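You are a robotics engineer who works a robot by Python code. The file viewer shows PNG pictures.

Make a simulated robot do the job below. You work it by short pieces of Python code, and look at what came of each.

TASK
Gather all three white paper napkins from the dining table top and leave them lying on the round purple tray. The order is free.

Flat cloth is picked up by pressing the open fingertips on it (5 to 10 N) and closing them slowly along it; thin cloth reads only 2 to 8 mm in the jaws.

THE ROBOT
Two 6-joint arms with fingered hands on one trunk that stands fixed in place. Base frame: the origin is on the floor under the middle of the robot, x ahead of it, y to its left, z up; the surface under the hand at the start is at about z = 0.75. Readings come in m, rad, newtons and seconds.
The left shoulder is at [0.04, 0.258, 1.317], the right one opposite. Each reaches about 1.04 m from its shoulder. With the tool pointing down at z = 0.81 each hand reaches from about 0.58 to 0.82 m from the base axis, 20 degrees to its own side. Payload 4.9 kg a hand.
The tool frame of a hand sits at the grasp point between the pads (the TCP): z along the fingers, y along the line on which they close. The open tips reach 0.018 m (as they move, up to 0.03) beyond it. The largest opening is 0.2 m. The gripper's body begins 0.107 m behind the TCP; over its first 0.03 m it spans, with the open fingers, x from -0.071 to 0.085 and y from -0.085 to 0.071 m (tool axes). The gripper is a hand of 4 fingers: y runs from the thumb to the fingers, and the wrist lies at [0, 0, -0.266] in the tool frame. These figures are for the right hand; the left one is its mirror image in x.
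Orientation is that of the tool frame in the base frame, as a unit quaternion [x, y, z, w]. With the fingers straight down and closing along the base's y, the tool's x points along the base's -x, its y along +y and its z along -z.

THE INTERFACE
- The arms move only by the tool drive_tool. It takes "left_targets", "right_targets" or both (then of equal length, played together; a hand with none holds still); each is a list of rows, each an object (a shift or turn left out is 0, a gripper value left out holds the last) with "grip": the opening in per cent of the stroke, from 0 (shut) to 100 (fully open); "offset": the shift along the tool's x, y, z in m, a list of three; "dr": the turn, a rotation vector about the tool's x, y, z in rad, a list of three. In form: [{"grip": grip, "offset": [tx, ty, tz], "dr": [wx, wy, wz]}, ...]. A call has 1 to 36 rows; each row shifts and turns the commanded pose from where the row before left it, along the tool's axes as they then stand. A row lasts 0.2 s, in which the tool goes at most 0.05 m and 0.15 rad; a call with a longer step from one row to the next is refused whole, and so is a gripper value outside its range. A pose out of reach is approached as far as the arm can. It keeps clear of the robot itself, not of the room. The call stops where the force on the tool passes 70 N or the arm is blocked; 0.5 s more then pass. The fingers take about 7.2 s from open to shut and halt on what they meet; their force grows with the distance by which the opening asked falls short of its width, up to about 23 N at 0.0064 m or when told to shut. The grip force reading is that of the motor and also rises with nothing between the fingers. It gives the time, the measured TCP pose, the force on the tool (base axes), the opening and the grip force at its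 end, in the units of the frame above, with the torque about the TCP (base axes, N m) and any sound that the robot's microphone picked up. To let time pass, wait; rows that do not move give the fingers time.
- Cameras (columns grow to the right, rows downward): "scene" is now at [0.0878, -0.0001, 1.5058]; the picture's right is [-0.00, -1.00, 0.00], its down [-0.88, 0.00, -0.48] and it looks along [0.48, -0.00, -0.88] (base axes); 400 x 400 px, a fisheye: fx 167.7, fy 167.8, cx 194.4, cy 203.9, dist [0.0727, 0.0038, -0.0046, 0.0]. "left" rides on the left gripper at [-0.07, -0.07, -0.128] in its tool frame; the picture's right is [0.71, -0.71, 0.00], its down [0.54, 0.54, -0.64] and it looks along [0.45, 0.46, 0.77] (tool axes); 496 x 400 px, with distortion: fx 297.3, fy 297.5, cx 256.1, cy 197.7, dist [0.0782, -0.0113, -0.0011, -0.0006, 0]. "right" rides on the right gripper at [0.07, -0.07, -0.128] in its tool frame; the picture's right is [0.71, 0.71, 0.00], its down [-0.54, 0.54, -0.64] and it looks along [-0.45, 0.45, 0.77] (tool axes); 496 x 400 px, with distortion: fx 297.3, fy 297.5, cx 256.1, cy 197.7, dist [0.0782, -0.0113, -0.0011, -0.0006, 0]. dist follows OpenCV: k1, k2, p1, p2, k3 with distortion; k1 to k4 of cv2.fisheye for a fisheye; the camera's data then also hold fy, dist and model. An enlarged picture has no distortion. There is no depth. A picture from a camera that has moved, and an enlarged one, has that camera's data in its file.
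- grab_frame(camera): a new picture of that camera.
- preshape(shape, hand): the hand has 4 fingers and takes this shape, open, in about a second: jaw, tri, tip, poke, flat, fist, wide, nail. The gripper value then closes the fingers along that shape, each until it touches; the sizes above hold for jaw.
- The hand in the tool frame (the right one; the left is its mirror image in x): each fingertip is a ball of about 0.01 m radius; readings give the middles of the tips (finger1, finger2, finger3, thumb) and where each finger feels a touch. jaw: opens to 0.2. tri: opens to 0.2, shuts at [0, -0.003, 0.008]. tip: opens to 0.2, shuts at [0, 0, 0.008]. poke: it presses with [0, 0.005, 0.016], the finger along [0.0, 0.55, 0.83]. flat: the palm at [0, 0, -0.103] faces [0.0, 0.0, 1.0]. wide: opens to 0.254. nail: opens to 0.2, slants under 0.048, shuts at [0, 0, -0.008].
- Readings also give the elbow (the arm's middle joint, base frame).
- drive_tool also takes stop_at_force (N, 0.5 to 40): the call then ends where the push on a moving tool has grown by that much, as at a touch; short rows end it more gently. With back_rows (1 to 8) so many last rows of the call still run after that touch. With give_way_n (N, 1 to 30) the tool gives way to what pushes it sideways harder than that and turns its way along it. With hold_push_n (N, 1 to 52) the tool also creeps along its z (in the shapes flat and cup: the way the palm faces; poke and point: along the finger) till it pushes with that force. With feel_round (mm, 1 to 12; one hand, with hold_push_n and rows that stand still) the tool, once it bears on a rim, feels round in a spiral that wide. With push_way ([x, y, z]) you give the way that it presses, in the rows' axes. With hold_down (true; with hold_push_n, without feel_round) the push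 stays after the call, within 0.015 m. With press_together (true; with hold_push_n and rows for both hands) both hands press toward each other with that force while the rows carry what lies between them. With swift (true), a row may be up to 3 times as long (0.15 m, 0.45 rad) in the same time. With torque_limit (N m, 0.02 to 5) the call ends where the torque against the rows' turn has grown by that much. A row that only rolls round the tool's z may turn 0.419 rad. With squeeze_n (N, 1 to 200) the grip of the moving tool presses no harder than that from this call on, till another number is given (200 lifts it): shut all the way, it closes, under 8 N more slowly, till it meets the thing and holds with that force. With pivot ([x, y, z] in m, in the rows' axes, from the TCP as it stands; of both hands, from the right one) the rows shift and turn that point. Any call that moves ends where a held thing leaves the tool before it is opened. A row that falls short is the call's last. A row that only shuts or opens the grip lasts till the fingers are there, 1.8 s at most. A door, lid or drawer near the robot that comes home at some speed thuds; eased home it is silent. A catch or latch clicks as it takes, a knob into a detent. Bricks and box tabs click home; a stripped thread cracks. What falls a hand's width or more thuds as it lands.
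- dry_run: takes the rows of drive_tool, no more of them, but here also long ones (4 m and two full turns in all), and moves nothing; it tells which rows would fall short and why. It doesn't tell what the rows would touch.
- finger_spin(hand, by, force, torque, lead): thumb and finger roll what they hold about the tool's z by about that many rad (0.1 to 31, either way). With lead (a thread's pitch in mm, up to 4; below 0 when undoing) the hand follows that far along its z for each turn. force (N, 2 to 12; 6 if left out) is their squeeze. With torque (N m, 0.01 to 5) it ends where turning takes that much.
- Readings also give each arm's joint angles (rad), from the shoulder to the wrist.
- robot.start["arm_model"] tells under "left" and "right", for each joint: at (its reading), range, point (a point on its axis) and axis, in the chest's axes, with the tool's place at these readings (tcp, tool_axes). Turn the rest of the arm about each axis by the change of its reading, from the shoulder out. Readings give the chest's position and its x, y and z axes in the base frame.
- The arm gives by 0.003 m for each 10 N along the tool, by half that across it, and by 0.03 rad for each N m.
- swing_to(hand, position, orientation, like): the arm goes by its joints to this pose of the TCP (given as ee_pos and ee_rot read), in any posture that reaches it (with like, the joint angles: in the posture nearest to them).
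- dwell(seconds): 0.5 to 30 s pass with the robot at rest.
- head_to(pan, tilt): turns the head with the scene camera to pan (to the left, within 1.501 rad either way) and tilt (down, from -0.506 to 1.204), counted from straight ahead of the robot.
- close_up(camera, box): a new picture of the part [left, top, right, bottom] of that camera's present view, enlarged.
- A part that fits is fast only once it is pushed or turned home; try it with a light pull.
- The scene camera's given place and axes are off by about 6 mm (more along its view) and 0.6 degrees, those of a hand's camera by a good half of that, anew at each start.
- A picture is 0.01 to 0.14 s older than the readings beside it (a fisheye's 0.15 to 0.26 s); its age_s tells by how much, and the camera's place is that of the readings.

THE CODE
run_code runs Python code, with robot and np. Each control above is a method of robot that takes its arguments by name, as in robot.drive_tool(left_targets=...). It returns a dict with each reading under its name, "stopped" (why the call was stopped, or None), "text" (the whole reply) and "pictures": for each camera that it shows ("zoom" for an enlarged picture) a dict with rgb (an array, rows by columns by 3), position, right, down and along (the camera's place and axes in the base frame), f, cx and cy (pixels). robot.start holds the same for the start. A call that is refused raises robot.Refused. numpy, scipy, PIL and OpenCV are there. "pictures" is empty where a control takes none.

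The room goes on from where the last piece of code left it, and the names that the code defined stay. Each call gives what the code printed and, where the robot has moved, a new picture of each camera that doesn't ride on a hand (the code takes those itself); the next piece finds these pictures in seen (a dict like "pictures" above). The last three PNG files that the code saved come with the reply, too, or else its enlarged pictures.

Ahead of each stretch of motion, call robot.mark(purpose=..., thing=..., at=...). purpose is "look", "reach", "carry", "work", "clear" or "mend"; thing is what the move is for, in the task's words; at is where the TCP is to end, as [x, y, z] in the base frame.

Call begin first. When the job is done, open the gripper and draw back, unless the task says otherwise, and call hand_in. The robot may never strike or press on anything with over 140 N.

Request:
begin()

```text
The code runs in /workdir/runs/start0.
time_s: 0.0
left_ee_pos: [0.738, -0.029, 1.0503]
left_ee_rot: [0.201, 0.98, -0.002, 0.0]
left_ft_force: [1.0, 0.3, 0.2]
left_moment: [0.02, -0.02, 0.02]
left_gripper_width: 0.2
left_gripper_force: 0.0
left_shape: jaw
left_fingertips: [[-0.1096, 0.0005, 0.008], [-0.0008, 0.1101, 0.0083], [0.1104, 0.0, 0.0076], [0.0001, -0.11, 0.0083]]
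left_joint angles: [1.222, -0.41, 0.0, 0.618, 0.754, -2.375, 2.407]
left_elbow: [0.3728, 0.1106, 1.2302]
right_ee_pos: [0.4872, -0.555, 1.0197]
right_ee_rot: [0.2, 0.98, -0.001, 0.0]
right_ft_force: [0.2, -0.6, 0.4]
right_moment: [0.01, 0.03, 0.01]
right_gripper_width: 0.1999
right_gripper_force: 0.0
right_shape: jaw
right_fingertips: [[0.1089, -0.0003, 0.0081], [-0.0003, 0.1086, 0.0082], [-0.1097, -0.0003, 0.0083], [-0.0003, -0.1104, 0.0081]]
right_joint angles: [-0.358, 1.977, 0.0, 1.78, -1.623, 1.342, 1.808]
right_elbow: [0.1226, -0.6011, 1.4432]
chest position: [-0.0001, -0.0008, 1.3171]
chest axes: [[1.0, 0.0, 0.0], [0.0, 1.0, 0.0], [0.0, 0.0, 1.0]]
head pan, tilt: [-0.002, 1.072]
at 0 s; pictures: scene
```

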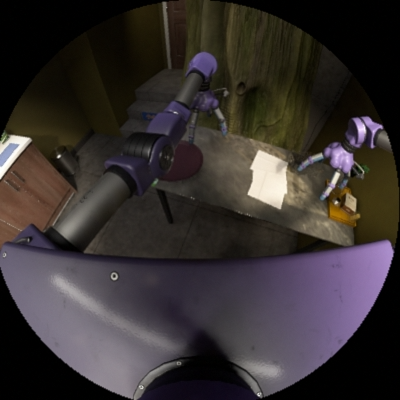

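```python
from PIL import Image
import json
print({k:(v if k not in('pictures',) else '..') for k,v in robot.start.items()})
def save(p,name,scale=1):
    im=Image.fromarray(p['rgb'])
    if scale!=1: im=im.resize((int(im.width*scale),int(im.height*scale)),Image.LANCZOS)
    im.save(name)
z=robot.close_up(camera='scene',box=[130,100,370,260])
p=z['pictures']['zoom']; print({k:v for k,v in p.items() if k!='rgb'},p['rgb'].shape)
save(p,'a.png')
L=robot.grab_frame(camera='left')['pictures']['left']; save(L,'l.png',2)
R=robot.grab_frame(camera='right')['pictures']['right']; save(R,'r.png',2)
print({k:v for k,v in L.items() if k!='rgb'})
print({k:v for k,v in R.items() if k!='rgb'})
```

```text
{'stopped': None, 'text': 'time_s: 0.0\nleft_ee_pos: [0.738, -0.029, 1.0503]\nleft_ee_rot: [0.201, 0.98, -0.002, 0.0]\nleft_ft_force: [1.0, 0.3, 0.2]\nleft_moment: [0.02, -0.02, 0.02]\nleft_gripper_width: 0.2\nleft_gripper_force: 0.0\nleft_shape: jaw\nleft_fingertips: [[-0.1096, 0.0005, 0.008], [-0.0008, 0.1101, 0.0083], [0.1104, 0.0, 0.0076], [0.0001, -0.11, 0.0083]]\nleft_joint angles: [1.222, -0.41, 0.0, 0.618, 0.754, -2.375, 2.407]\nleft_elbow: [0.3728, 0.1106, 1.2302]\nright_ee_pos: [0.4872, -0.555, 1.0197]\nright_ee_rot: [0.2, 0.98, -0.001, 0.0]\nright_ft_force: [0.2, -0.6, 0.4]\nright_moment: [0.01, 0.03, 0.01]\nright_gripper_width: 0.1999\nright_gripper_force: 0.0\nright_shape: jaw\nright_fingertips: [[0.1089, -0.0003, 0.0081], [-0.0003, 0.1086, 0.0082], [-0.1097, -0.0003, 0.0083], [-0.0003, -0.1104, 0.0081]]\nright_joint angles: [-0.358, 1.977, 0.0, 1.78, -1.623, 1.342, 1.808]\nright_elbow: [0.1226, -0.6011, 1.4432]\nchest position: [-0.0001, -0.0008, 1.3171]\nchest axes: [[1.0, 0.0, 0.0], [0.0, 1.0, 0.0], [0.0, 0.0, 1.0]]\nhead pan, tilt: [-0.002, 1.072]', 'time_s': 0.0, 'left_ee_pos':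 [0.738, -0.029, 1.0503], 'left_ee_rot': [0.201, 0.98, -0.002, 0.0], 'left_ft_force': [1.0, 0.3, 0.2], 'left_moment': [0.02, -0.02, 0.02], 'left_gripper_width': 0.2, 'left_gripper_force': 0.0, 'left_shape': 'jaw', 'left_fingertips': [[-0.1096, 0.0005, 0.008], [-0.0008, 0.1101, 0.0083], [0.1104, 0.0, 0.0076], [0.0001, -0.11, 0.0083]], 'left_joint angles': [1.222, -0.41, 0.0, 0.618, 0.754, -2.375, 2.407], 'left_elbow': [0.3728, 0.1106, 1.2302], 'right_ee_pos': [0.4872, -0.555, 1.0197], 'right_ee_rot': [0.2, 0.98, -0.001, 0.0], 'right_ft_force': [0.2, -0.6, 0.4], 'right_moment': [0.01, 0.03, 0.01], 'right_gripper_width': 0.1999, 'right_gripper_force': 0.0, 'right_shape': 'jaw', 'right_fingertips': [[0.1089, -0.0003, 0.0081], [-0.0003, 0.1086, 0.0082], [-0.1097, -0.0003, 0.0083], [-0.0003, -0.1104, 0.0081]], 'right_joint angles': [-0.358, 1.977, 0.0, 1.78, -1.623, 1.342, 1.808], 'right_elbow': [0.1226, -0.6011, 1.4432], 'chest position': [-0.0001, -0.0008, 1.3171], 'chest axes': [[1.0, 0.0, 0.0], [0.0, 1.0, 0.0], [0.0, 0.0, 1.0]], 'head pan, tilt': [-0.002, 1.072], 'pictures': '..', 'arm_model': {'left': {'at': [1.22225, -0.40998, 0.0, 0.61715, 0.75311, -2.37592, 2.40733], 'range': [[-1.15192, 2.96706], [-0.40143, 2.56563], [0.0, 0.0], [0.03491, 2.51327], [-2.86234, 2.86234], [-2.86234, 2.86234], [-3.00197, 3.00197]], 'point': [[0.04, 0.1816, 0.0], [0.04, 0.2581, 0.0], [0.1365, 0.2135, -0.0351], [0.3729, 0.1094, -0.0861], [0.4947, 0.0604, -0.0804], [0.7384, -0.0275, -0.0023], [0.7382, -0.0276, -0.0573]], 'axis': [[0.0, -1.0, 0.0], [0.3415, 0.0, 0.9399], [0.0, 0.0, 0.0], [-0.3746, -0.9171, 0.1361], [-0.9006, 0.325, -0.2886], [-0.8177, -0.2802, 0.5029], [0.0027, 0.002, 1.0]], 'slides': [False, False, False, False, False, False, False], 'tcp': [0.7377, -0.028, -0.268], 'tool_axes':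 [[-0.9197, 0.3926, 0.0017], [0.3926, 0.9197, -0.0029], [-0.0027, -0.002, -1.0]]}, 'right': {'at': [-0.35814, 1.97833, 0.0, 1.78041, -1.62333, 1.34216, 1.80834], 'range': [[-1.15192, 2.96706], [-0.40143, 2.56563], [0.0, 0.0], [0.03491, 2.51327], [-2.86234, 2.86234], [-2.86234, 2.86234], [-3.00197, 3.00197]], 'point': [[0.04, -0.1817, 0.0], [0.04, -0.2581, 0.0], [0.0556, -0.3609, 0.0415], [0.1225, -0.6007, 0.127], [0.2463, -0.6058, 0.083], [0.4863, -0.5541, -0.0306], [0.4863, -0.5541, -0.0856]], 'axis': [[0.0, -1.0, 0.0], [-0.9365, 0.0, 0.3506], [0.0, 0.0, 0.0], [0.3219, 0.3963, 0.8599], [0.8871, 0.191, -0.4201], [0.1431, 0.8541, -0.5001], [0.0, 0.0001, -1.0]], 'slides': [False, False, False, False, False, False, False], 'tcp': [0.4863, -0.5541, -0.2963], 'tool_axes': [[-0.9197, 0.3925, 0.0], [0.3925, 0.9197, 0.0001], [0.0, 0.0001, -1.0]]}}}
{'position': array([ 8.7800e-02, -1.0000e-04,  1.5058e+00]), 'right': array([-0.002, -1.   ,  0.   ]), 'down': array([-0.8779,  0.0018, -0.4789]), 'along': array([ 0.4789, -0.001 , -0.8779]), 'f': 180.4, 'cx': 80.4, 'cy': 249.3, 'age_s': 0.24} (400, 400, 3)
{'position': array([ 0.7738, -0.1197,  1.1764]), 'right': array([-0.9277, -0.3734,  0.003 ]), 'down': array([-0.2844,  0.7119,  0.6421]), 'along': array([-0.2419,  0.5948, -0.7666]), 'f': 297.3, 'cx': 256.1, 'cy': 197.7, 'fy': 297.5, 'dist': array([ 0.0782, -0.0113, -0.0011, -0.0006,  0.    ]), 'model': 'radial', 'age_s': 0.032}
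{'position': array([ 0.3935, -0.5915,  1.1486]), 'right': array([-3.728e-01,  9.279e-01, -1.000e-04]), 'down': array([0.7107, 0.2856, 0.643 ]), 'along': array([ 0.5966,  0.2397, -0.7659]), 'f': 297.3, 'cx': 256.1, 'cy': 197.7, 'fy': 297.5, 'dist': array([ 0.0782, -0.0113, -0.0011, -0.0006,  0.    ]), 'model': 'radial', 'age_s': 0.039}
at 0 s; pictures: a.png, l.png, r.png
```

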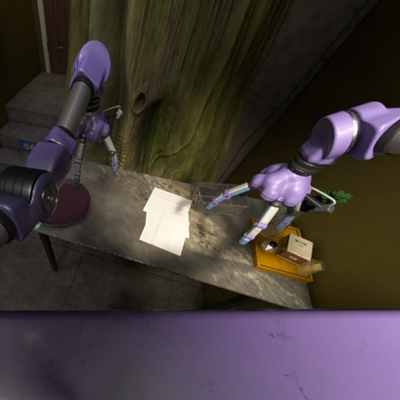

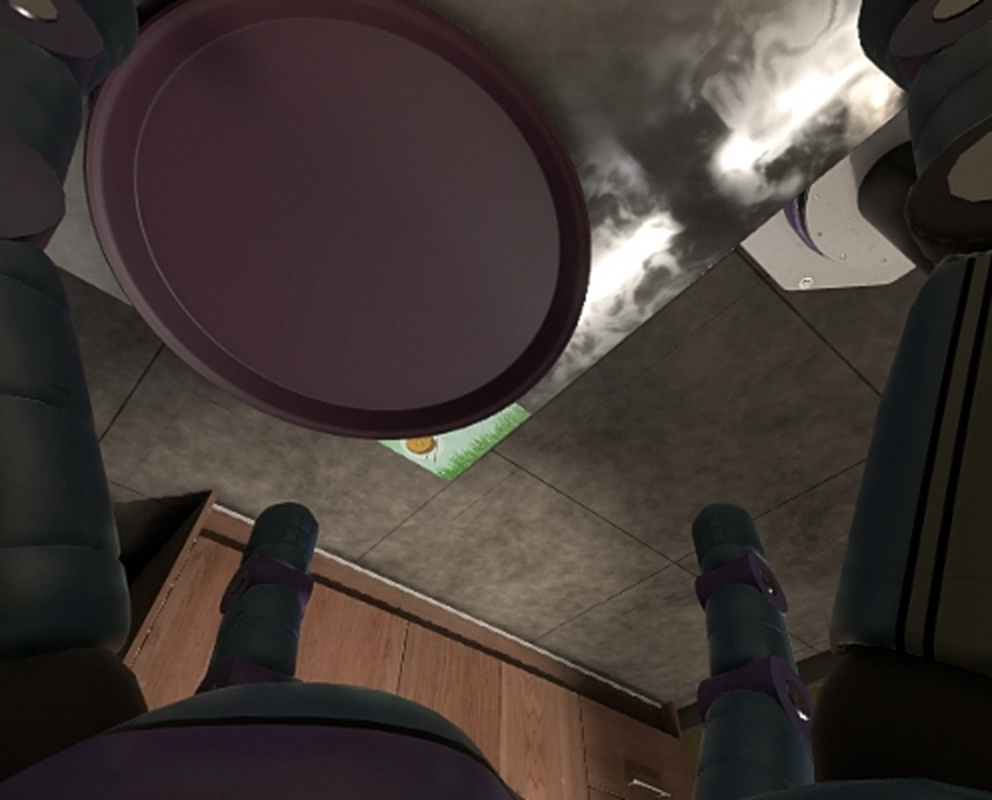

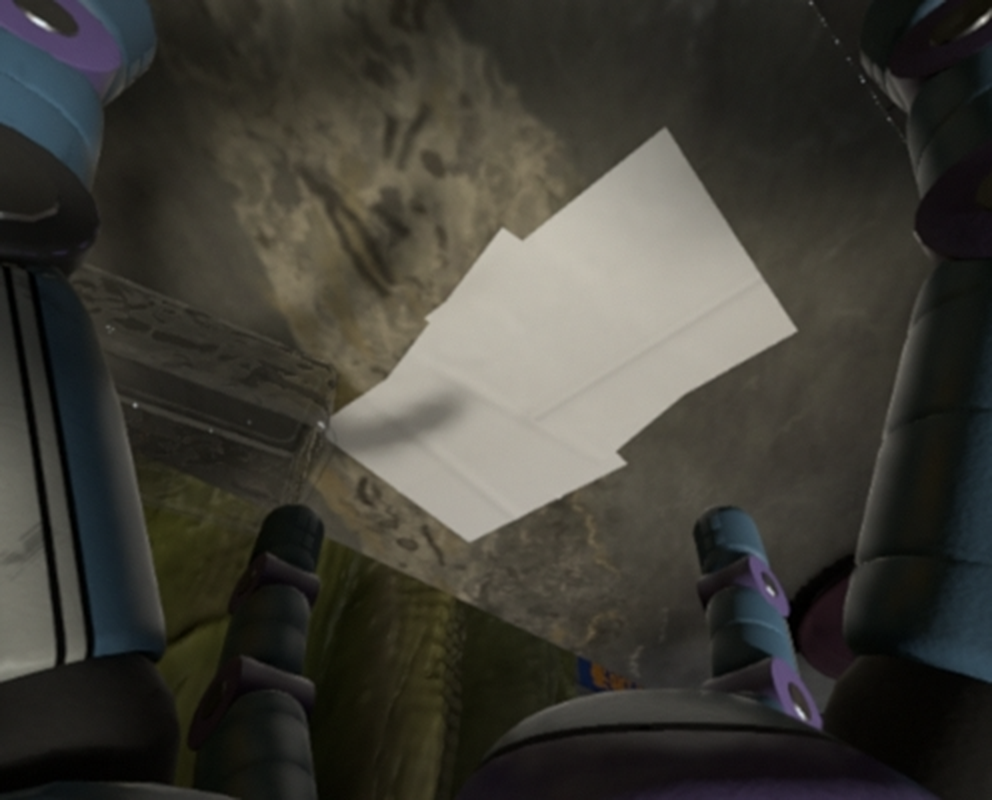

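```python
z1=robot.close_up(camera='scene',box=[232,142,304,214])['pictures']['zoom']; save(z1,'a.png',2)
z2=robot.close_up(camera='right',box=[150,45,410,285])['pictures']['zoom']; save(z2,'b.png',2)
z3=robot.close_up(camera='scene',box=[130,90,250,210])['pictures']['zoom']; save(z3,'c.png',2)
for p in (z1,z2,z3): print({k:v for k,v in p.items() if k!='rgb'},p['rgb'].shape)
```

```text
{'position': array([ 8.7800e-02, -1.0000e-04,  1.5058e+00]), 'right': array([-0.002, -1.   ,  0.   ]), 'down': array([-0.8779,  0.0018, -0.4789]), 'along': array([ 0.4789, -0.001 , -0.8779]), 'f': 739.6, 'cx': -168.2, 'cy': 335.1, 'age_s': 0.24} (400, 400, 3)
{'position': array([ 0.3935, -0.5915,  1.1486]), 'right': array([-3.728e-01,  9.279e-01, -1.000e-04]), 'down': array([0.7107, 0.2856, 0.643 ]), 'along': array([ 0.5966,  0.2397, -0.7659]), 'f': 496.3, 'cx': 209.5, 'cy': 249.4, 'age_s': 0.039} (394, 496, 3)
{'position': array([ 8.7800e-02, -1.0000e-04,  1.5058e+00]), 'right': array([-0.002, -1.   ,  0.   ]), 'down': array([-0.8779,  0.0018, -0.4789]), 'along': array([ 0.4789, -0.001 , -0.8779]), 'f': 471.4, 'cx': 215.6, 'cy': 381.6, 'age_s': 0.24} (400, 400, 3)
at 0 s; pictures: a.png, b.png, c.png
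```

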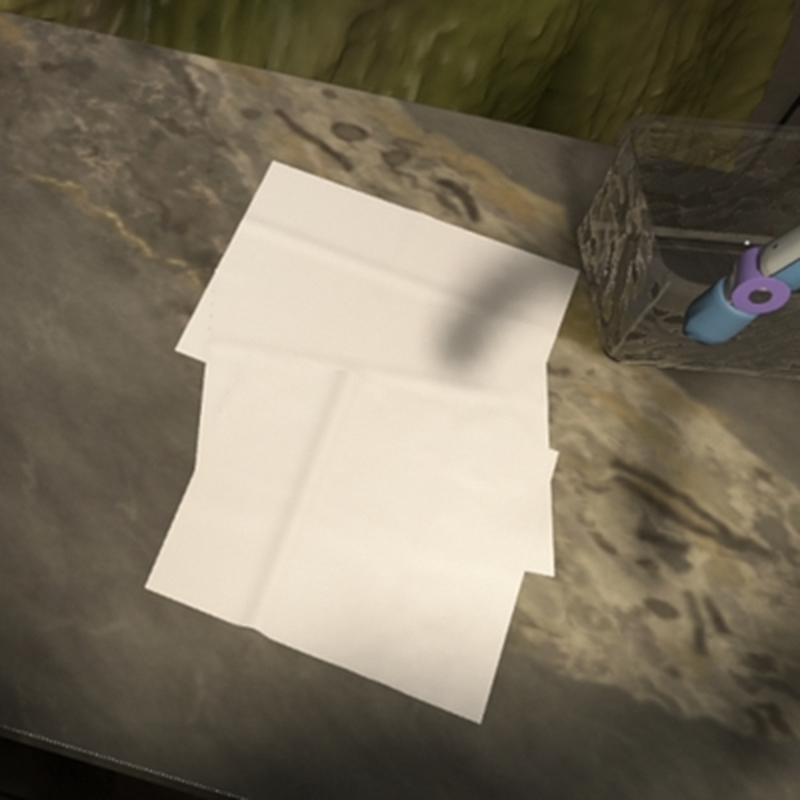

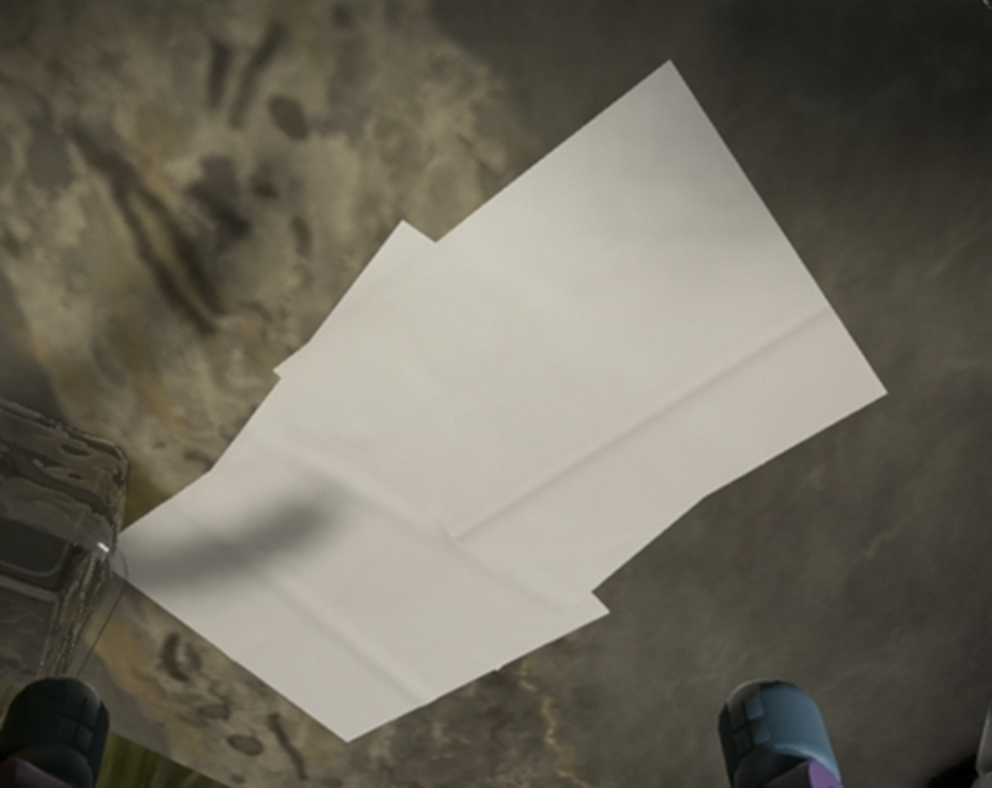

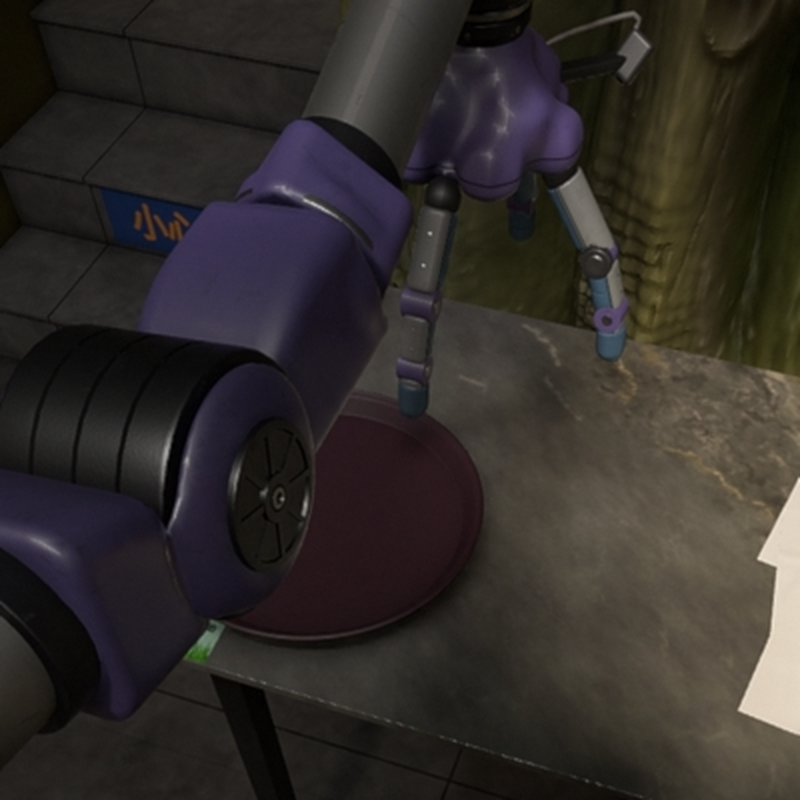

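```python
import cv2
from scipy.spatial.transform import Rotation as Rot
def ray(p,u,v):
    if 'dist' in p and p.get('model')=='radial':
        K=np.array([[p['f'],0,p['cx']],[0,p['fy'],p['cy']],[0,0,1]])
        x,y=cv2.undistortPoints(np.array([[[u,v]]],float),K,np.array(p['dist']))[0,0]
    elif 'dist' in p:
        K=np.array([[p['f'],0,p['cx']],[0,p['fy'],p['cy']],[0,0,1]])
        x,y=cv2.fisheye.undistortPoints(np.array([[[u,v]]],float),K,np.array(p['dist'])[:4])[0,0]
    else:
        x=(u-p['cx'])/p['f'];y=(v-p['cy'])/p['f']
    d=x*np.array(p['right'])+y*np.array(p['down'])+np.array(p['along'])
    return np.array(p['position']),d/np.linalg.norm(d)
def onz(p,u,v,z):
    o,d=ray(p,u,v); return o+d*(z-o[2])/d[2]
def tri(*obs):
    A=np.zeros((3,3));b=np.zeros(3);rs=[ray(*o) for o in obs]
    for o,d in rs:
        M=np.eye(3)-np.outer(d,d);A+=M;b+=M@o
    X=np.linalg.solve(A,b)
    return X,[np.linalg.norm(np.cross(X-o,d)) for o,d in rs]
def proj(p,P):
    P=np.asarray(P,float).reshape(-1,3)-np.array(p['position'])
    C=np.stack([P@p['right'],P@p['down'],P@p['along']],1)
    x=C[:,0]/C[:,2];y=C[:,1]/C[:,2]
    if 'dist' in p and p.get('model')=='radial':
        k1,k2,p1,p2,k3=p['dist'];r2=x*x+y*y;s=1+k1*r2+k2*r2*r2+k3*r2**3
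        xd=x*s+2*p1*x*y+p2*(r2+2*x*x);yd=y*s+p1*(r2+2*y*y)+2*p2*x*y
        xd[r2>3]=1e3
    elif 'dist' in p:
        k=p['dist'];r=np.hypot(x,y)+1e-12;th=np.arctan(r);td=th*(1+k[0]*th**2+k[1]*th**4+k[2]*th**6+k[3]*th**8)
        xd=x*td/r;yd=y*td/r
    else: xd,yd=x,y
    uv=np.stack([xd*p['f']+p['cx'],yd*p.get('fy',p['f'])+p['cy']],1)
    uv[C[:,2]<=0]=-1e4
    return uv
def ortho(p,xr,yr,z,res=0.0005,grid=0.05,gain=None):
    xs=np.arange(xr[1],xr[0],-res);ys=np.arange(yr[1],yr[0],-res)
    Y,X=np.meshgrid(ys,xs)
    uv=proj(p,np.stack([X.ravel(),Y.ravel(),np.full(X.size,z)],1)).astype(np.float32)
    im=cv2.remap(np.ascontiguousarray(p['rgb']),uv[:,0].reshape(X.shape),uv[:,1].reshape(X.shape),cv2.INTER_CUBIC)
    if gain: im=np.clip((im.astype(float)-gain[0])*255/(gain[1]-gain[0]),0,255).astype(np.uint8)
    if grid:
        for x in np.arange(np.ceil(xr[0]/grid)*grid,xr[1],grid):
            r=int(round((xr[1]-x)/res));cv2.line(im,(0,r),(12,r),(0,255,255),1);cv2.putText(im,'%.2f'%x,(14,r+4),0,0.4,(0,255,255),1)
            for y in np.arange(np.ceil(yr[0]/grid)*grid,yr[1],grid):
                c=int(round((yr[1]-y)/res));cv2.circle(im,(c,r),1,(0,200,255),-1)
        for y in np.arange(np.ceil(yr[0]/grid)*grid,yr[1],grid):
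            c=int(round((yr[1]-y)/res));cv2.line(im,(c,0),(c,12),(0,255,255),1);cv2.putText(im,'%.2f'%y,(c-18,24),0,0.4,(0,255,255),1)
    return im
np.set_printoptions(precision=4,suppress=True)
pairs=[((273,160),(348,742)),((175,349),(609,611)),((145,587),(888,393)),((481,723),(670,60)),((555,576),(403,220)),((558,451),(273,371)),((524,572),(436,241)),((205,362),(592,592))]
for a,b in pairs:
    X,e=tri((z1,a[0]/2-.25,a[1]/2-.25),(z2,b[0]/2-.25,b[1]/2-.25))
    print(X,np.array(e),onz(z1,a[0]/2,a[1]/2,.75),onz(z2,b[0]/2,b[1]/2,.75))
Image.fromarray(ortho(z1,(0.42,0.82),(-0.62,-0.2),0.75)).save('a.png')
Image.fromarray(ortho(z2,(0.42,0.82),(-0.62,-0.2),0.75,gain=(140,215))).save('b.png')
Image.fromarray(ortho(L,(0.40,0.95),(-0.15,0.35),0.77,res=0.0007)).save('c.png')
```

```text
[ 0.9091 -0.4347  0.7557] [0.0007 0.0007] [ 0.9159 -0.4387  0.75  ] [ 0.916  -0.4321  0.75  ]
[ 0.7372 -0.3366  0.7549] [0. 0.] [ 0.741  -0.3391  0.75  ] [ 0.7417 -0.333   0.75  ]
[ 0.5544 -0.2877  0.7559] [0.0011 0.0011] [ 0.5564 -0.2901  0.75  ] [ 0.5581 -0.2821  0.75  ]
[ 0.4625 -0.4626  0.7575] [0.001 0.001] [ 0.4648 -0.4675  0.75  ] [ 0.4649 -0.4594  0.75  ]
[ 0.5591 -0.5323  0.7586] [0.0003 0.0003] [ 0.5637 -0.5386  0.75  ] [ 0.5632 -0.5306  0.75  ]
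[ 0.6511 -0.5612  0.7582] [0.0002 0.0002] [ 0.6571 -0.5676  0.75  ] [ 0.6565 -0.5603  0.75  ]
[ 0.5631 -0.5158  0.7569] [0.0005 0.0005] [ 0.5666 -0.5207  0.75  ] [ 0.5668 -0.514   0.75  ]
[ 0.7256 -0.3539  0.7562] [0.0004 0.0004] [ 0.7299 -0.3569  0.75  ] [ 0.7315 -0.3496  0.75  ]
at 0 s; pictures: a.png, b.png, c.png
```

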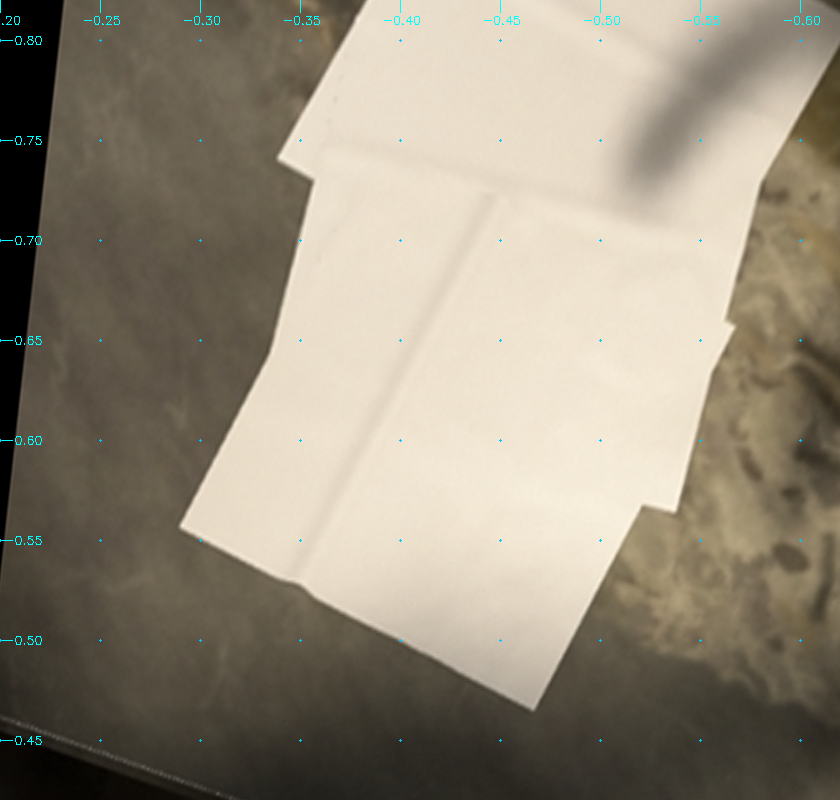

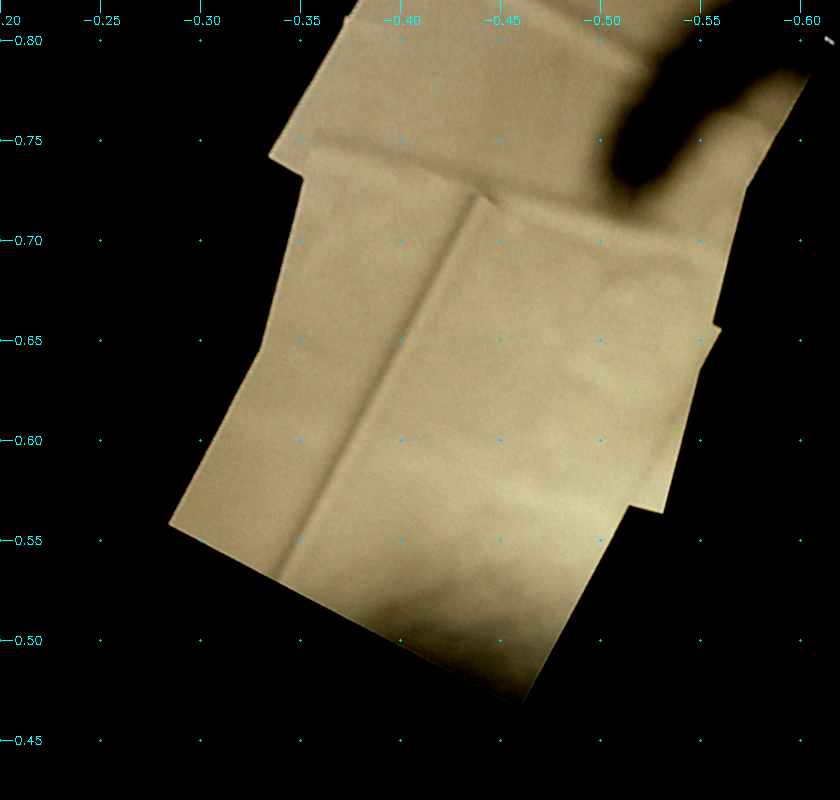

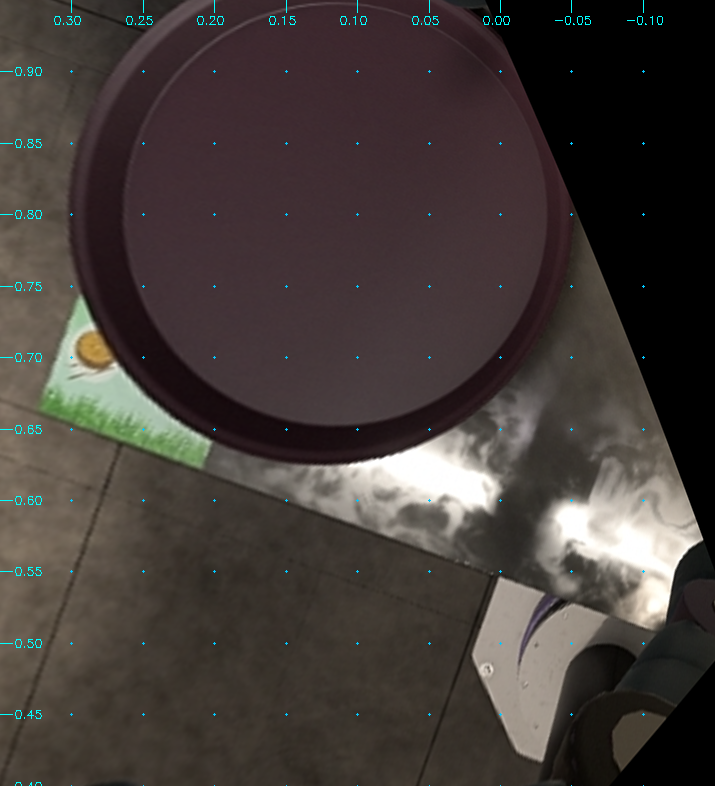

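```python
z4=robot.close_up(camera='scene',box=[225,120,345,240])['pictures']['zoom']
Image.fromarray(ortho(z4,(0.40,1.0),(-0.85,-0.2),0.755,res=0.0007)).save('a.png')
def avg(cam,box,n=8):
    ps=[robot.close_up(camera=cam,box=box)['pictures']['zoom'] for i in range(n)]
    p=dict(ps[0]);p['rgb']=np.mean([q['rgb'].astype(np.float32) for q in ps],0).astype(np.float32);return p
def hp(p,xr,yr,z,res=0.0006,g=14,s=14):
    im=ortho(p,xr,yr,z,res=res,grid=None).mean(2)
    m=(im>120).astype(np.float32)
    bl=cv2.GaussianBlur(im*m,(0,0),s)/(cv2.GaussianBlur(m,(0,0),s)+1e-3)
    o=np.clip(128+g*(cv2.GaussianBlur(im,(0,0),1)-bl),0,255)*m
    o=np.stack([o]*3,2).astype(np.uint8)
    for x in np.arange(np.ceil(xr[0]/.05)*.05,xr[1],.05):
        r=int(round((xr[1]-x)/res));cv2.putText(o,'-%.2f'%x,(0,r+4),0,0.4,(0,255,255),1)
    for y in np.arange(np.ceil(yr[0]/.05)*.05,yr[1],.05):
        c=int(round((yr[1]-y)/res));cv2.line(o,(c,0),(c,12),(0,255,255),1);cv2.putText(o,'%.2f'%y,(c-18,24),0,0.4,(0,255,255),1)
    return o
a1=avg('scene',[232,142,304,214]);a2=avg('right',[150,45,410,285])
Image.fromarray(hp(a1,(0.44,0.94),(-0.66,-0.24),.756)).save('b.png')
Image.fromarray(hp(a2,(0.44,0.94),(-0.66,-0.24),.756)).save('c.png')
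```

```text
at 0 s; pictures: a.png, b.png, c.png
```

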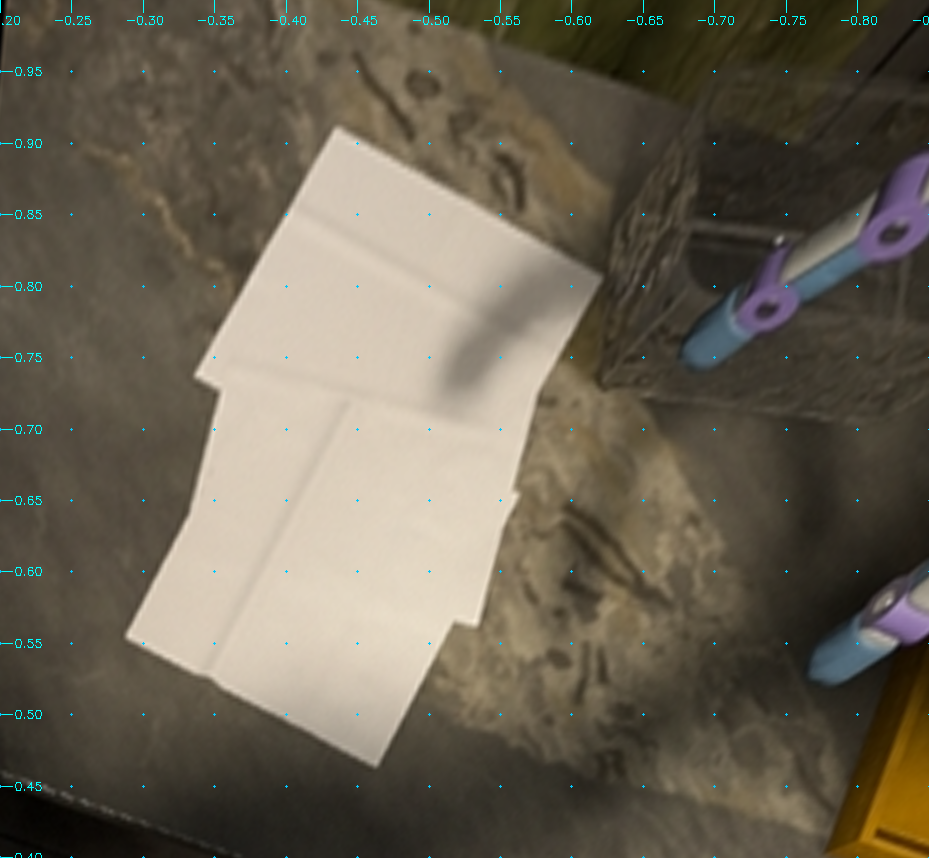

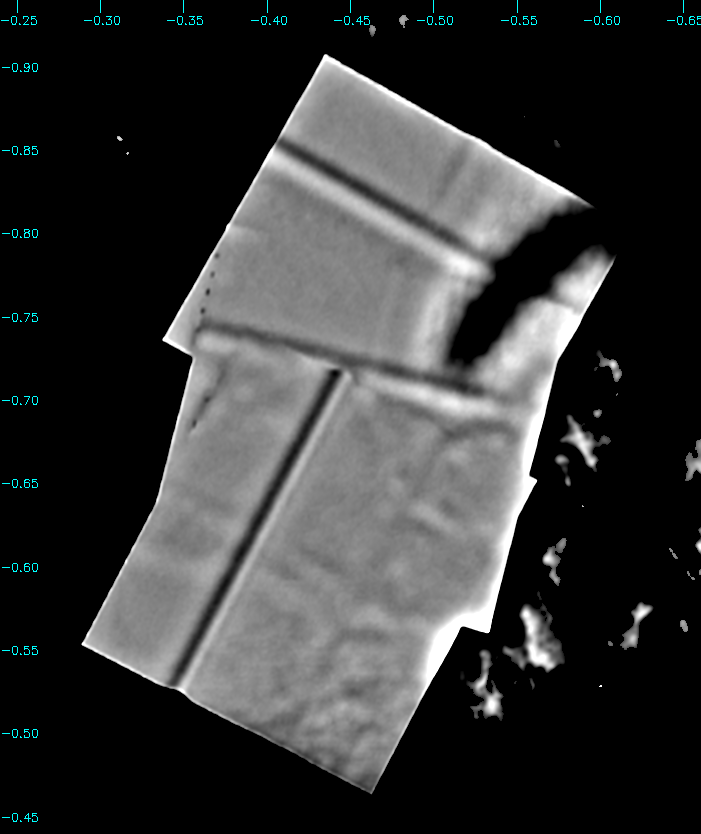

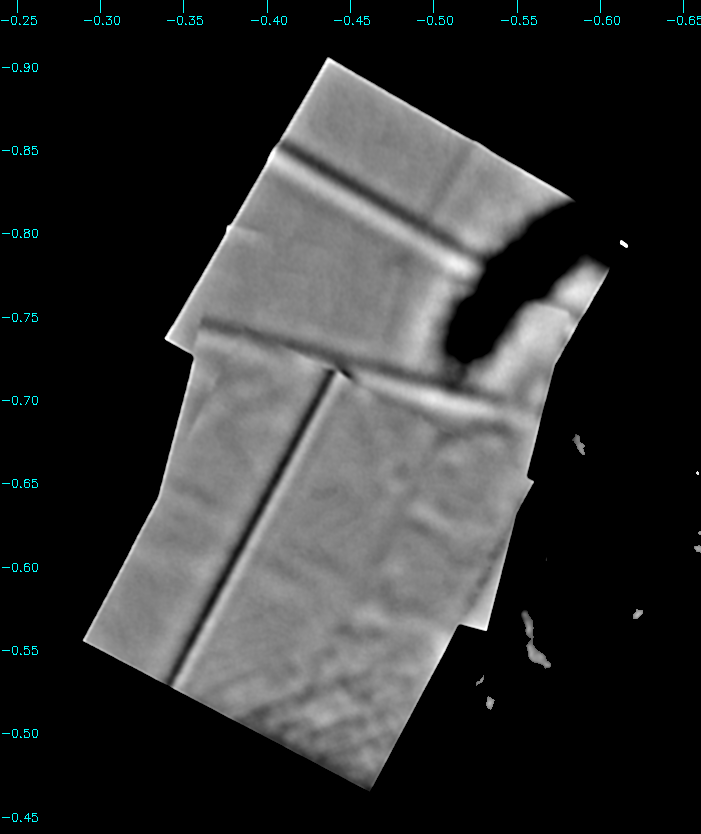

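```python
from scipy.optimize import least_squares
AM=robot.start['arm_model'];CH=np.array(robot.start['chest position'])
def fk(hand,q,pts=False):
    m=AM[hand];Rm=np.eye(3);t=np.zeros(3);P=[]
    for i in range(7):
        a=np.array(m['axis'][i]);p=np.array(m['point'][i]);P.append(Rm@p+t+CH)
        if np.linalg.norm(a)<.5: continue
        Ri=Rot.from_rotvec(a/np.linalg.norm(a)*(q[i]-m['at'][i])).as_matrix()
        t=Rm@(p-Ri@p)+t;Rm=Rm@Ri
    pos=Rm@np.array(m['tcp'])+t+CH;Rr=Rm@np.array(m['tool_axes']).T
    return (pos,Rr,P) if pts else (pos,Rr)
def ik(hand,pos,Rm,q0):
    idx=[0,1,3,4,5,6];rg=np.array(AM[hand]['range'])[idx]
    def f(x):
        q=np.zeros(7);q[idx]=x;p,r=fk(hand,q)
        return np.r_[p-pos,0.3*Rot.from_matrix(r@Rm.T).as_rotvec()]
    x0=np.clip(np.array(q0)[idx],rg[:,0]+1e-3,rg[:,1]-1e-3)
    s=least_squares(f,x0,bounds=(rg[:,0],rg[:,1]));q=np.zeros(7);q[idx]=s.x
    return q,np.linalg.norm(s.fun)
R0=np.diag([-1.,1,-1])
def ori(yaw,tilt=0,az=0):
    # yaw of the hand (deg), then fingers leaned by tilt toward azimuth az
    a=np.radians(az);ax=np.array([np.sin(a),-np.cos(a),0])
    return Rot.from_rotvec(ax*np.radians(tilt)).as_matrix()@Rot.from_euler('z',yaw,degrees=True).as_matrix()@R0
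print(ori(-23),ori(0,30,0)[:,2])
qR=robot.start['right_joint angles'];qL=robot.start['left_joint angles']
az=np.degrees(np.arctan2(.125+.258,.76));print(az)
for back in (0,0.03,0.05,0.07):
    for tilt in (15,20,25,30,35,40):
        pos=np.array([.8-back*np.cos(np.radians(az)),.125-back*np.sin(np.radians(az)),.80])
        q,e=ik('right',pos,ori(az,tilt,az),qR);print(back,tilt,q,round(e,4))
z5=robot.close_up(camera='scene',box=[140,125,220,205])['pictures']['zoom']
Image.fromarray(ortho(z5,(0.55,1.05),(-0.15,0.35),0.775,res=0.0007,gain=(0,130))).save('a.png')
Image.fromarray(ortho(L,(0.55,1.05),(-0.15,0.35),0.775,res=0.0007,gain=(0,160))).save('b.png')
z6=robot.close_up(camera='scene',box=[280,130,380,230])['pictures']['zoom'];save(z6,'c.png',2)
```

```text
[[-0.9205  0.3907  0.    ]
 [ 0.3907  0.9205  0.    ]
 [ 0.      0.     -1.    ]] [ 0.5    0.    -0.866]
26.74569938409013
0 15 [-0.9277  2.5656  0.      2.0255 -1.3101 -0.5556  2.1717] 0.4831
0 20 [-0.9389  2.5656  0.      2.0274 -1.2472 -0.6004  2.1112] 0.4753
0 25 [-0.9508  2.5656  0.      2.0285 -1.1935 -0.6474  2.0614] 0.4682
0 30 [-0.9632  2.5656  0.      2.0289 -1.1473 -0.6962  2.0205] 0.4618
0 35 [-0.9761  2.5656  0.      2.0286 -1.1074 -0.7463  1.9869] 0.4561
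0 40 [-0.9895  2.5656  0.      2.0276 -1.0728 -0.7975  1.9595] 0.4513
0.03 15 [-0.9302  2.5656  0.      2.0448 -1.2858 -0.5418  2.1354] 0.4599
0.03 20 [-0.9422  2.5656  0.      2.0468 -1.2217 -0.5891  2.0742] 0.452
0.03 25 [-0.9548  2.5656  0.      2.048  -1.1675 -0.6388  2.0247] 0.4448
0.03 30 [-0.968   2.5656  0.      2.0484 -1.1215 -0.6901  1.9845] 0.4383
0.03 35 [-0.9819  2.5656  0.      2.048  -1.0822 -0.7428  1.9521] 0.4325
0.03 40 [-0.9961  2.5656  0.      2.0468 -1.0483 -0.7964  1.926 ] 0.4276
0.05 15 [-0.9321  2.5656  0.      2.0581 -1.2674 -0.5327  2.109 ] 0.4446
0.05 20 [-0.9446  2.5656  0.      2.0602 -1.2026 -0.5819  2.0477] 0.4366
0.05 25 [-0.9577  2.5656  0.      2.0614 -1.1484 -0.6333  1.9985] 0.4293
0.05 30 [-0.9716  2.5656  0.      2.0618 -1.1027 -0.6865  1.959 ] 0.4228
0.05 35 [-0.986   2.5656  0.      2.0613 -1.0639 -0.7409  1.9275] 0.417
0.05 40 [-1.0009  2.5656  0.      2.06   -1.0306 -0.7964  1.9024] 0.412
0.07 15 [-0.9342  2.5656  0.      2.0717 -1.2468 -0.5236  2.0805] 0.4294
0.07 20 [-0.9472  2.5656  0.      2.0739 -1.1815 -0.5748  2.0192] 0.4213
0.07 25 [-0.9609  2.5656  0.      2.0751 -1.1276 -0.6281  1.9708] 0.414
0.07 30 [-0.9754  2.5656  0.      2.0755 -1.0824 -0.6833  1.9322] 0.4074
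0.07 35 [-0.9905  2.5656  0.      2.075  -1.0443 -0.7396  1.9019] 0.4016
0.07 40 [-1.0061  2.5656  0.      2.0735 -1.0119 -0.7968  1.878 ] 0.3966
at 0 s; pictures: a.png, b.png, c.png
```

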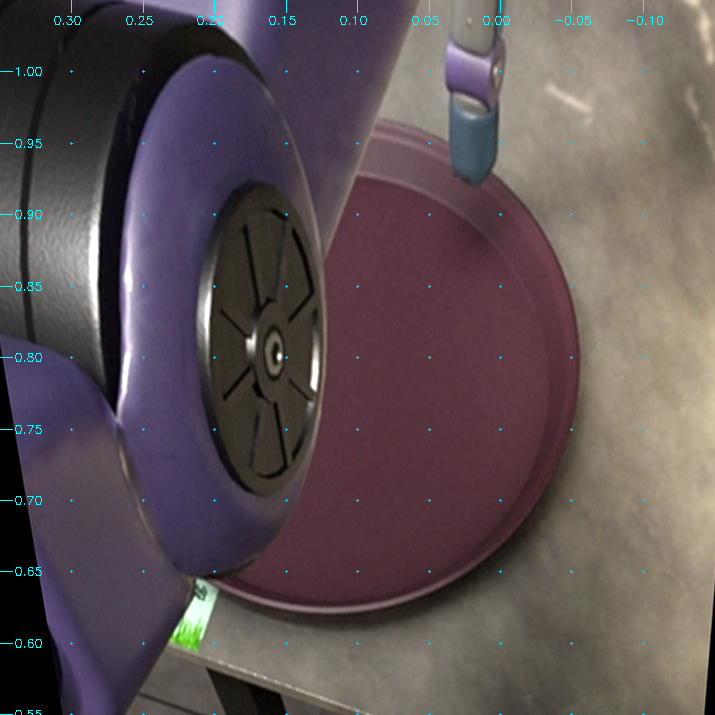

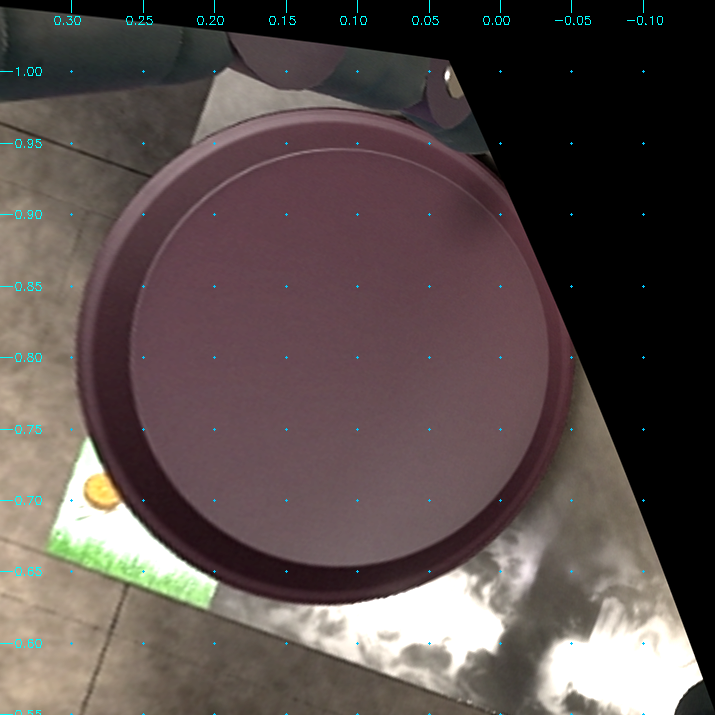

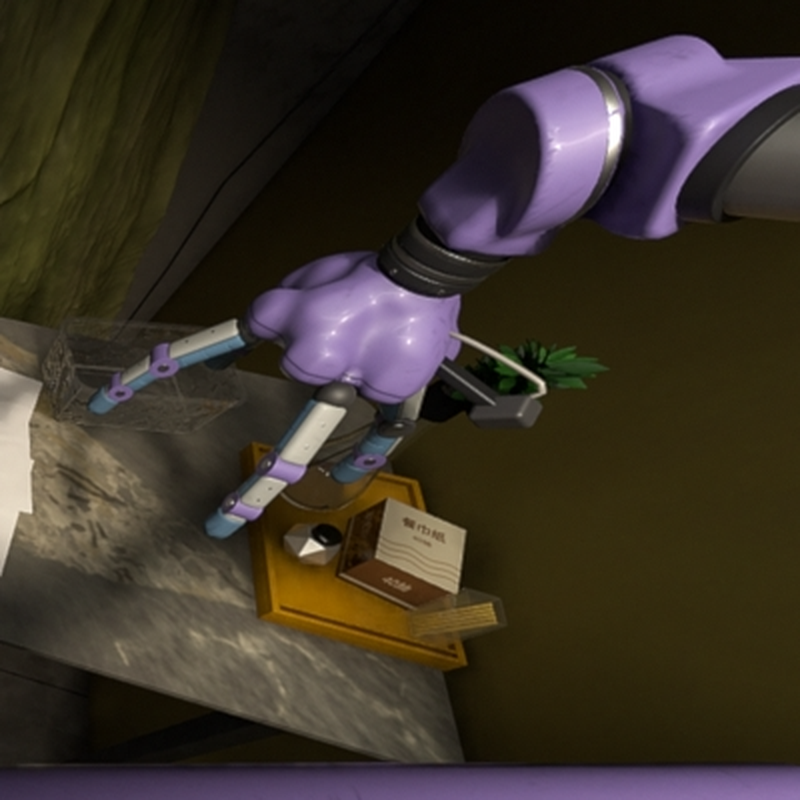

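```python
rng=np.random.default_rng(0)
def iks(hand,pos,Rm,n=25):
    rg=np.array(AM[hand]['range']);out=[];best=(None,9)
    for i in range(n):
        q,e=ik(hand,np.array(pos),Rm,rng.uniform(rg[:,0],rg[:,1]))
        if e<best[1]:best=(q,e)
        if e<1e-3 and not any(np.abs(q-o).max()<.05 for o in out): out.append(q)
    return out,best
print('now',iks('right',robot.start['right_ee_pos'],ori(-23))[0])
for nm,p,yaw in(('A',[.567,-.405,.77],-27.5),('B',[.645,-.445,.77],-15),('C',[.765,-.475,.77],-29)):
    o,b=iks('right',p,ori(yaw));print(nm,b[1]);[print('  ',q) for q in o]
T=np.array([.797,.12])
for back in (0,0.04,0.07):
    for tilt in (20,25,30,35,40):
        pos=np.array([T[0]-back*np.cos(np.radians(az)),T[1]-back*np.sin(np.radians(az)),.80])
        o,b=iks('right',pos,ori(az,tilt,az),12);print(back,tilt,round(b[1],4),o)
```

```text
now [array([ 0.2258,  1.1545,  0.    ,  1.7769,  2.1122, -2.3942, -0.0658]), array([-0.3671,  1.9872,  0.    ,  1.777 , -1.6109,  1.3305,  1.8072]), array([ 0.2258,  1.1542,  0.    ,  1.7769, -2.8414,  2.3943,  1.2638]), array([-0.3671,  1.9876,  0.    ,  1.7769,  2.2789, -1.3304, -0.5866])]
A 7.301300480912189e-14
   [ 0.2878  0.3353  0.      1.4743  1.1084 -2.2068 -0.3421]
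   [0.2879 0.3353 0.     1.4741 2.6883 2.2065 1.2378]
B 3.3823206506053215e-14
   [0.546  0.3238 0.     1.0933 2.7347 2.0398 1.0021]
   [ 0.546   0.3238  0.      1.0935  0.96   -2.0401 -0.7726]
C 0.02588091885536936
0 20 0.0306 []
0 25 0.0202 []
0 30 0.0155 []
0 35 0.0211 []
0 40 0.0229 []
0.04 20 0.0191 []
0.04 25 0.0264 []
0.04 30 0.0305 []
0.04 35 0.0322 []
0.04 40 0.0325 []
0.07 20 0.0318 []
0.07 25 0.0355 []
0.07 30 0.0377 []
0.07 35 0.0385 []
0.07 40 0.0381 []
at 0 s; pictures: none, as the robot has not moved
```

```python
from scipy.spatial.transform import Slerp
cur={h:(np.array(robot.start[h+'_ee_pos']),Rot.from_quat(robot.start[h+'_ee_rot']).as_matrix()) for h in('left','right')}
def rows_from(start,poses,grips=None):
    p,Rm=start;out=[]
    for i,(p2,R2) in enumerate(poses):
        r={'offset':(Rm.T@(np.array(p2)-p)).tolist(),'dr':Rot.from_matrix(Rm.T@R2).as_rotvec().tolist()}
        if grips is not None and grips[i] is not None: r['grip']=float(grips[i])
        out.append(r);p,Rm=np.array(p2),R2
    return out
print(robot.dry_run(right_targets=rows_from(cur['right'],[([.56,-.405,.9],ori(-27.5)),([.56,-.405,.775],ori(-27.5))]))['text'])
qA=np.array([0.2878,0.3353,0,1.4743,1.1084,-2.2068,-0.3421])
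for pos,yaw in(([.752,.12,.81],0),([.757,.14,.81],-27),([.797,.12,.81],-27),([.886,.075,.92],-27)):
    for tilt in (25,30,35,40,45,50):
        res=[]
        for a in range(10,80,5):
            q,e=ik('right',np.array(pos),ori(yaw,tilt,a),qA)
            if e<5e-4: res.append((a,q))
        if res: print(pos,yaw,tilt,[r[0] for r in res],res[len(res)//2][1])
for p,yaw in (([.55,.45,1.05],-23),([.55,.45,1.0],-90),([.55,.45,1.0],-170),([.55,.45,1.0],190)):
    q=np.array(qL)
    for s in np.linspace(0,1,15):
        q,e=ik('left',cur['left'][0]*(1-s)+s*np.array(p),ori(-23*(1-s)+yaw*s),q)
    print(p,yaw,q,e)
# joint-straight swings
for tgt in iks('right',[.54,-.42,.98],ori(-27.5))[0]:
    print('target',tgt)
    for s in np.linspace(0,1,9):
        p,Rm,P=fk('right',np.array(qR)*(1-s)+s*tgt,True);print('  ',p,Rm[:,2],P[3])
```

```text
right hand would fall short: row 1, 2 (row 1: joint 2 at its end (1 is at the shoulder); short by 0.052 m and 0.017 rad; another posture of the arm reaches the last pose)
right fingertips at the last pose, as now bent (base frame): [[0.463, -0.353, 0.768], [0.61, -0.307, 0.768], [0.656, -0.454, 0.768], [0.509, -0.501, 0.768]]
[0.752, 0.12, 0.81] 0 25 [60, 65, 70] [ 0.9576 -0.3785  0.      0.4195  0.492  -1.3204 -0.9547]
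[0.752, 0.12, 0.81] 0 30 [55, 60, 65, 70, 75] [ 0.8519 -0.3651  0.      0.5809  0.557  -1.3373 -1.0043]
[0.752, 0.12, 0.81] 0 35 [55, 60, 65, 70, 75] [ 0.7814 -0.3489  0.      0.6758  0.63   -1.3189 -1.068 ]
[0.752, 0.12, 0.81] 0 40 [50, 55, 60, 65, 70, 75] [ 0.7278 -0.3308  0.      0.7372  0.7111 -1.2858 -1.1405]
[0.752, 0.12, 0.81] 0 45 [50, 55, 60, 65, 70, 75] [ 0.6859 -0.3115  0.      0.7744  0.8012 -1.245  -1.2218]
[0.752, 0.12, 0.81] 0 50 [45, 50, 55, 60, 65, 70, 75] [ 0.5931 -0.3158  0.      0.8789  0.8139 -1.1557 -1.3205]
[0.757, 0.14, 0.81] -27 25 [60] [ 1.1082 -0.4014  0.      0.1424  0.4313 -1.114  -0.5217]
[0.757, 0.14, 0.81] -27 30 [60, 65] [ 0.9551 -0.3788  0.      0.3954  0.5381 -1.2223 -0.5586]
[0.757, 0.14, 0.81] -27 35 [60, 65, 70] [ 0.853  -0.3651  0.      0.5462  0.6073 -1.2356 -0.6134]
[0.757, 0.14, 0.81] -27 40 [55, 60, 65, 70, 75] [ 0.7868 -0.3488  0.      0.6297  0.6873 -1.2148 -0.6854]
[0.757, 0.14, 0.81] -27 45 [55, 60, 65, 70, 75] [ 0.7382 -0.3309  0.      0.6788  0.7778 -1.1808 -0.7687]
[0.757, 0.14, 0.81] -27 50 [50, 55, 60, 65, 70, 75] [ 0.7022 -0.3121  0.      0.7022  0.8801 -1.1407 -0.8634]
[0.797, 0.12, 0.81] -27 30 [40, 45] [ 1.0353 -0.3808  0.      0.2523  0.3335 -0.9972 -0.5798]
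[0.797, 0.12, 0.81] -27 35 [40, 45, 50, 55] [ 0.9092 -0.3592  0.      0.4512  0.4511 -1.0471 -0.6594]
[0.797, 0.12, 0.81] -27 40 [40, 45, 50, 55, 60] [ 0.8095 -0.3506  0.      0.5901  0.5088 -1.0297 -0.7324]
[0.797, 0.12, 0.81] -27 45 [40, 45, 50, 55, 60] [ 0.7408 -0.3396  0.      0.6705  0.5818 -0.9838 -0.8243]
[0.797, 0.12, 0.81] -27 50 [40, 45, 50, 55, 60] [ 0.6892 -0.3267  0.      0.7172  0.6726 -0.9263 -0.933 ]
[0.886, 0.075, 0.92] -27 40 [15, 20, 25, 30, 35, 40] [ 1.0524 -0.34    0.      0.4545  0.2862 -0.9982 -0.6015]
[0.886, 0.075, 0.92] -27 45 [20, 25, 30, 35, 40, 45] [ 0.964  -0.3175  0.      0.579   0.4101 -0.9797 -0.7017]
[0.886, 0.075, 0.92] -27 50 [20, 25, 30, 35, 40, 45, 50] [ 0.8792 -0.3144  0.      0.685   0.444  -0.9222 -0.7767]
[0.55, 0.45, 1.05] -23 [ 0.4206  0.8117  0.      1.8426  2.2519 -2.8623  2.7177] 0.03825306004506575
[0.55, 0.45, 1.0] -90 [ 0.3942  0.7067  0.      1.789   2.1004 -2.8623  1.4732] 0.023263930674921395
[0.55, 0.45, 1.0] -170 [ 0.3944  0.7064  0.      1.7887  2.1001 -2.8623  0.0767] 0.023286793854205918
[0.55, 0.45, 1.0] 190 [ 0.6508 -0.4014  0.      2.5133 -1.0016 -2.4319  3.002 ] 0.5866309643605307
at 0 s; pictures: scene
```

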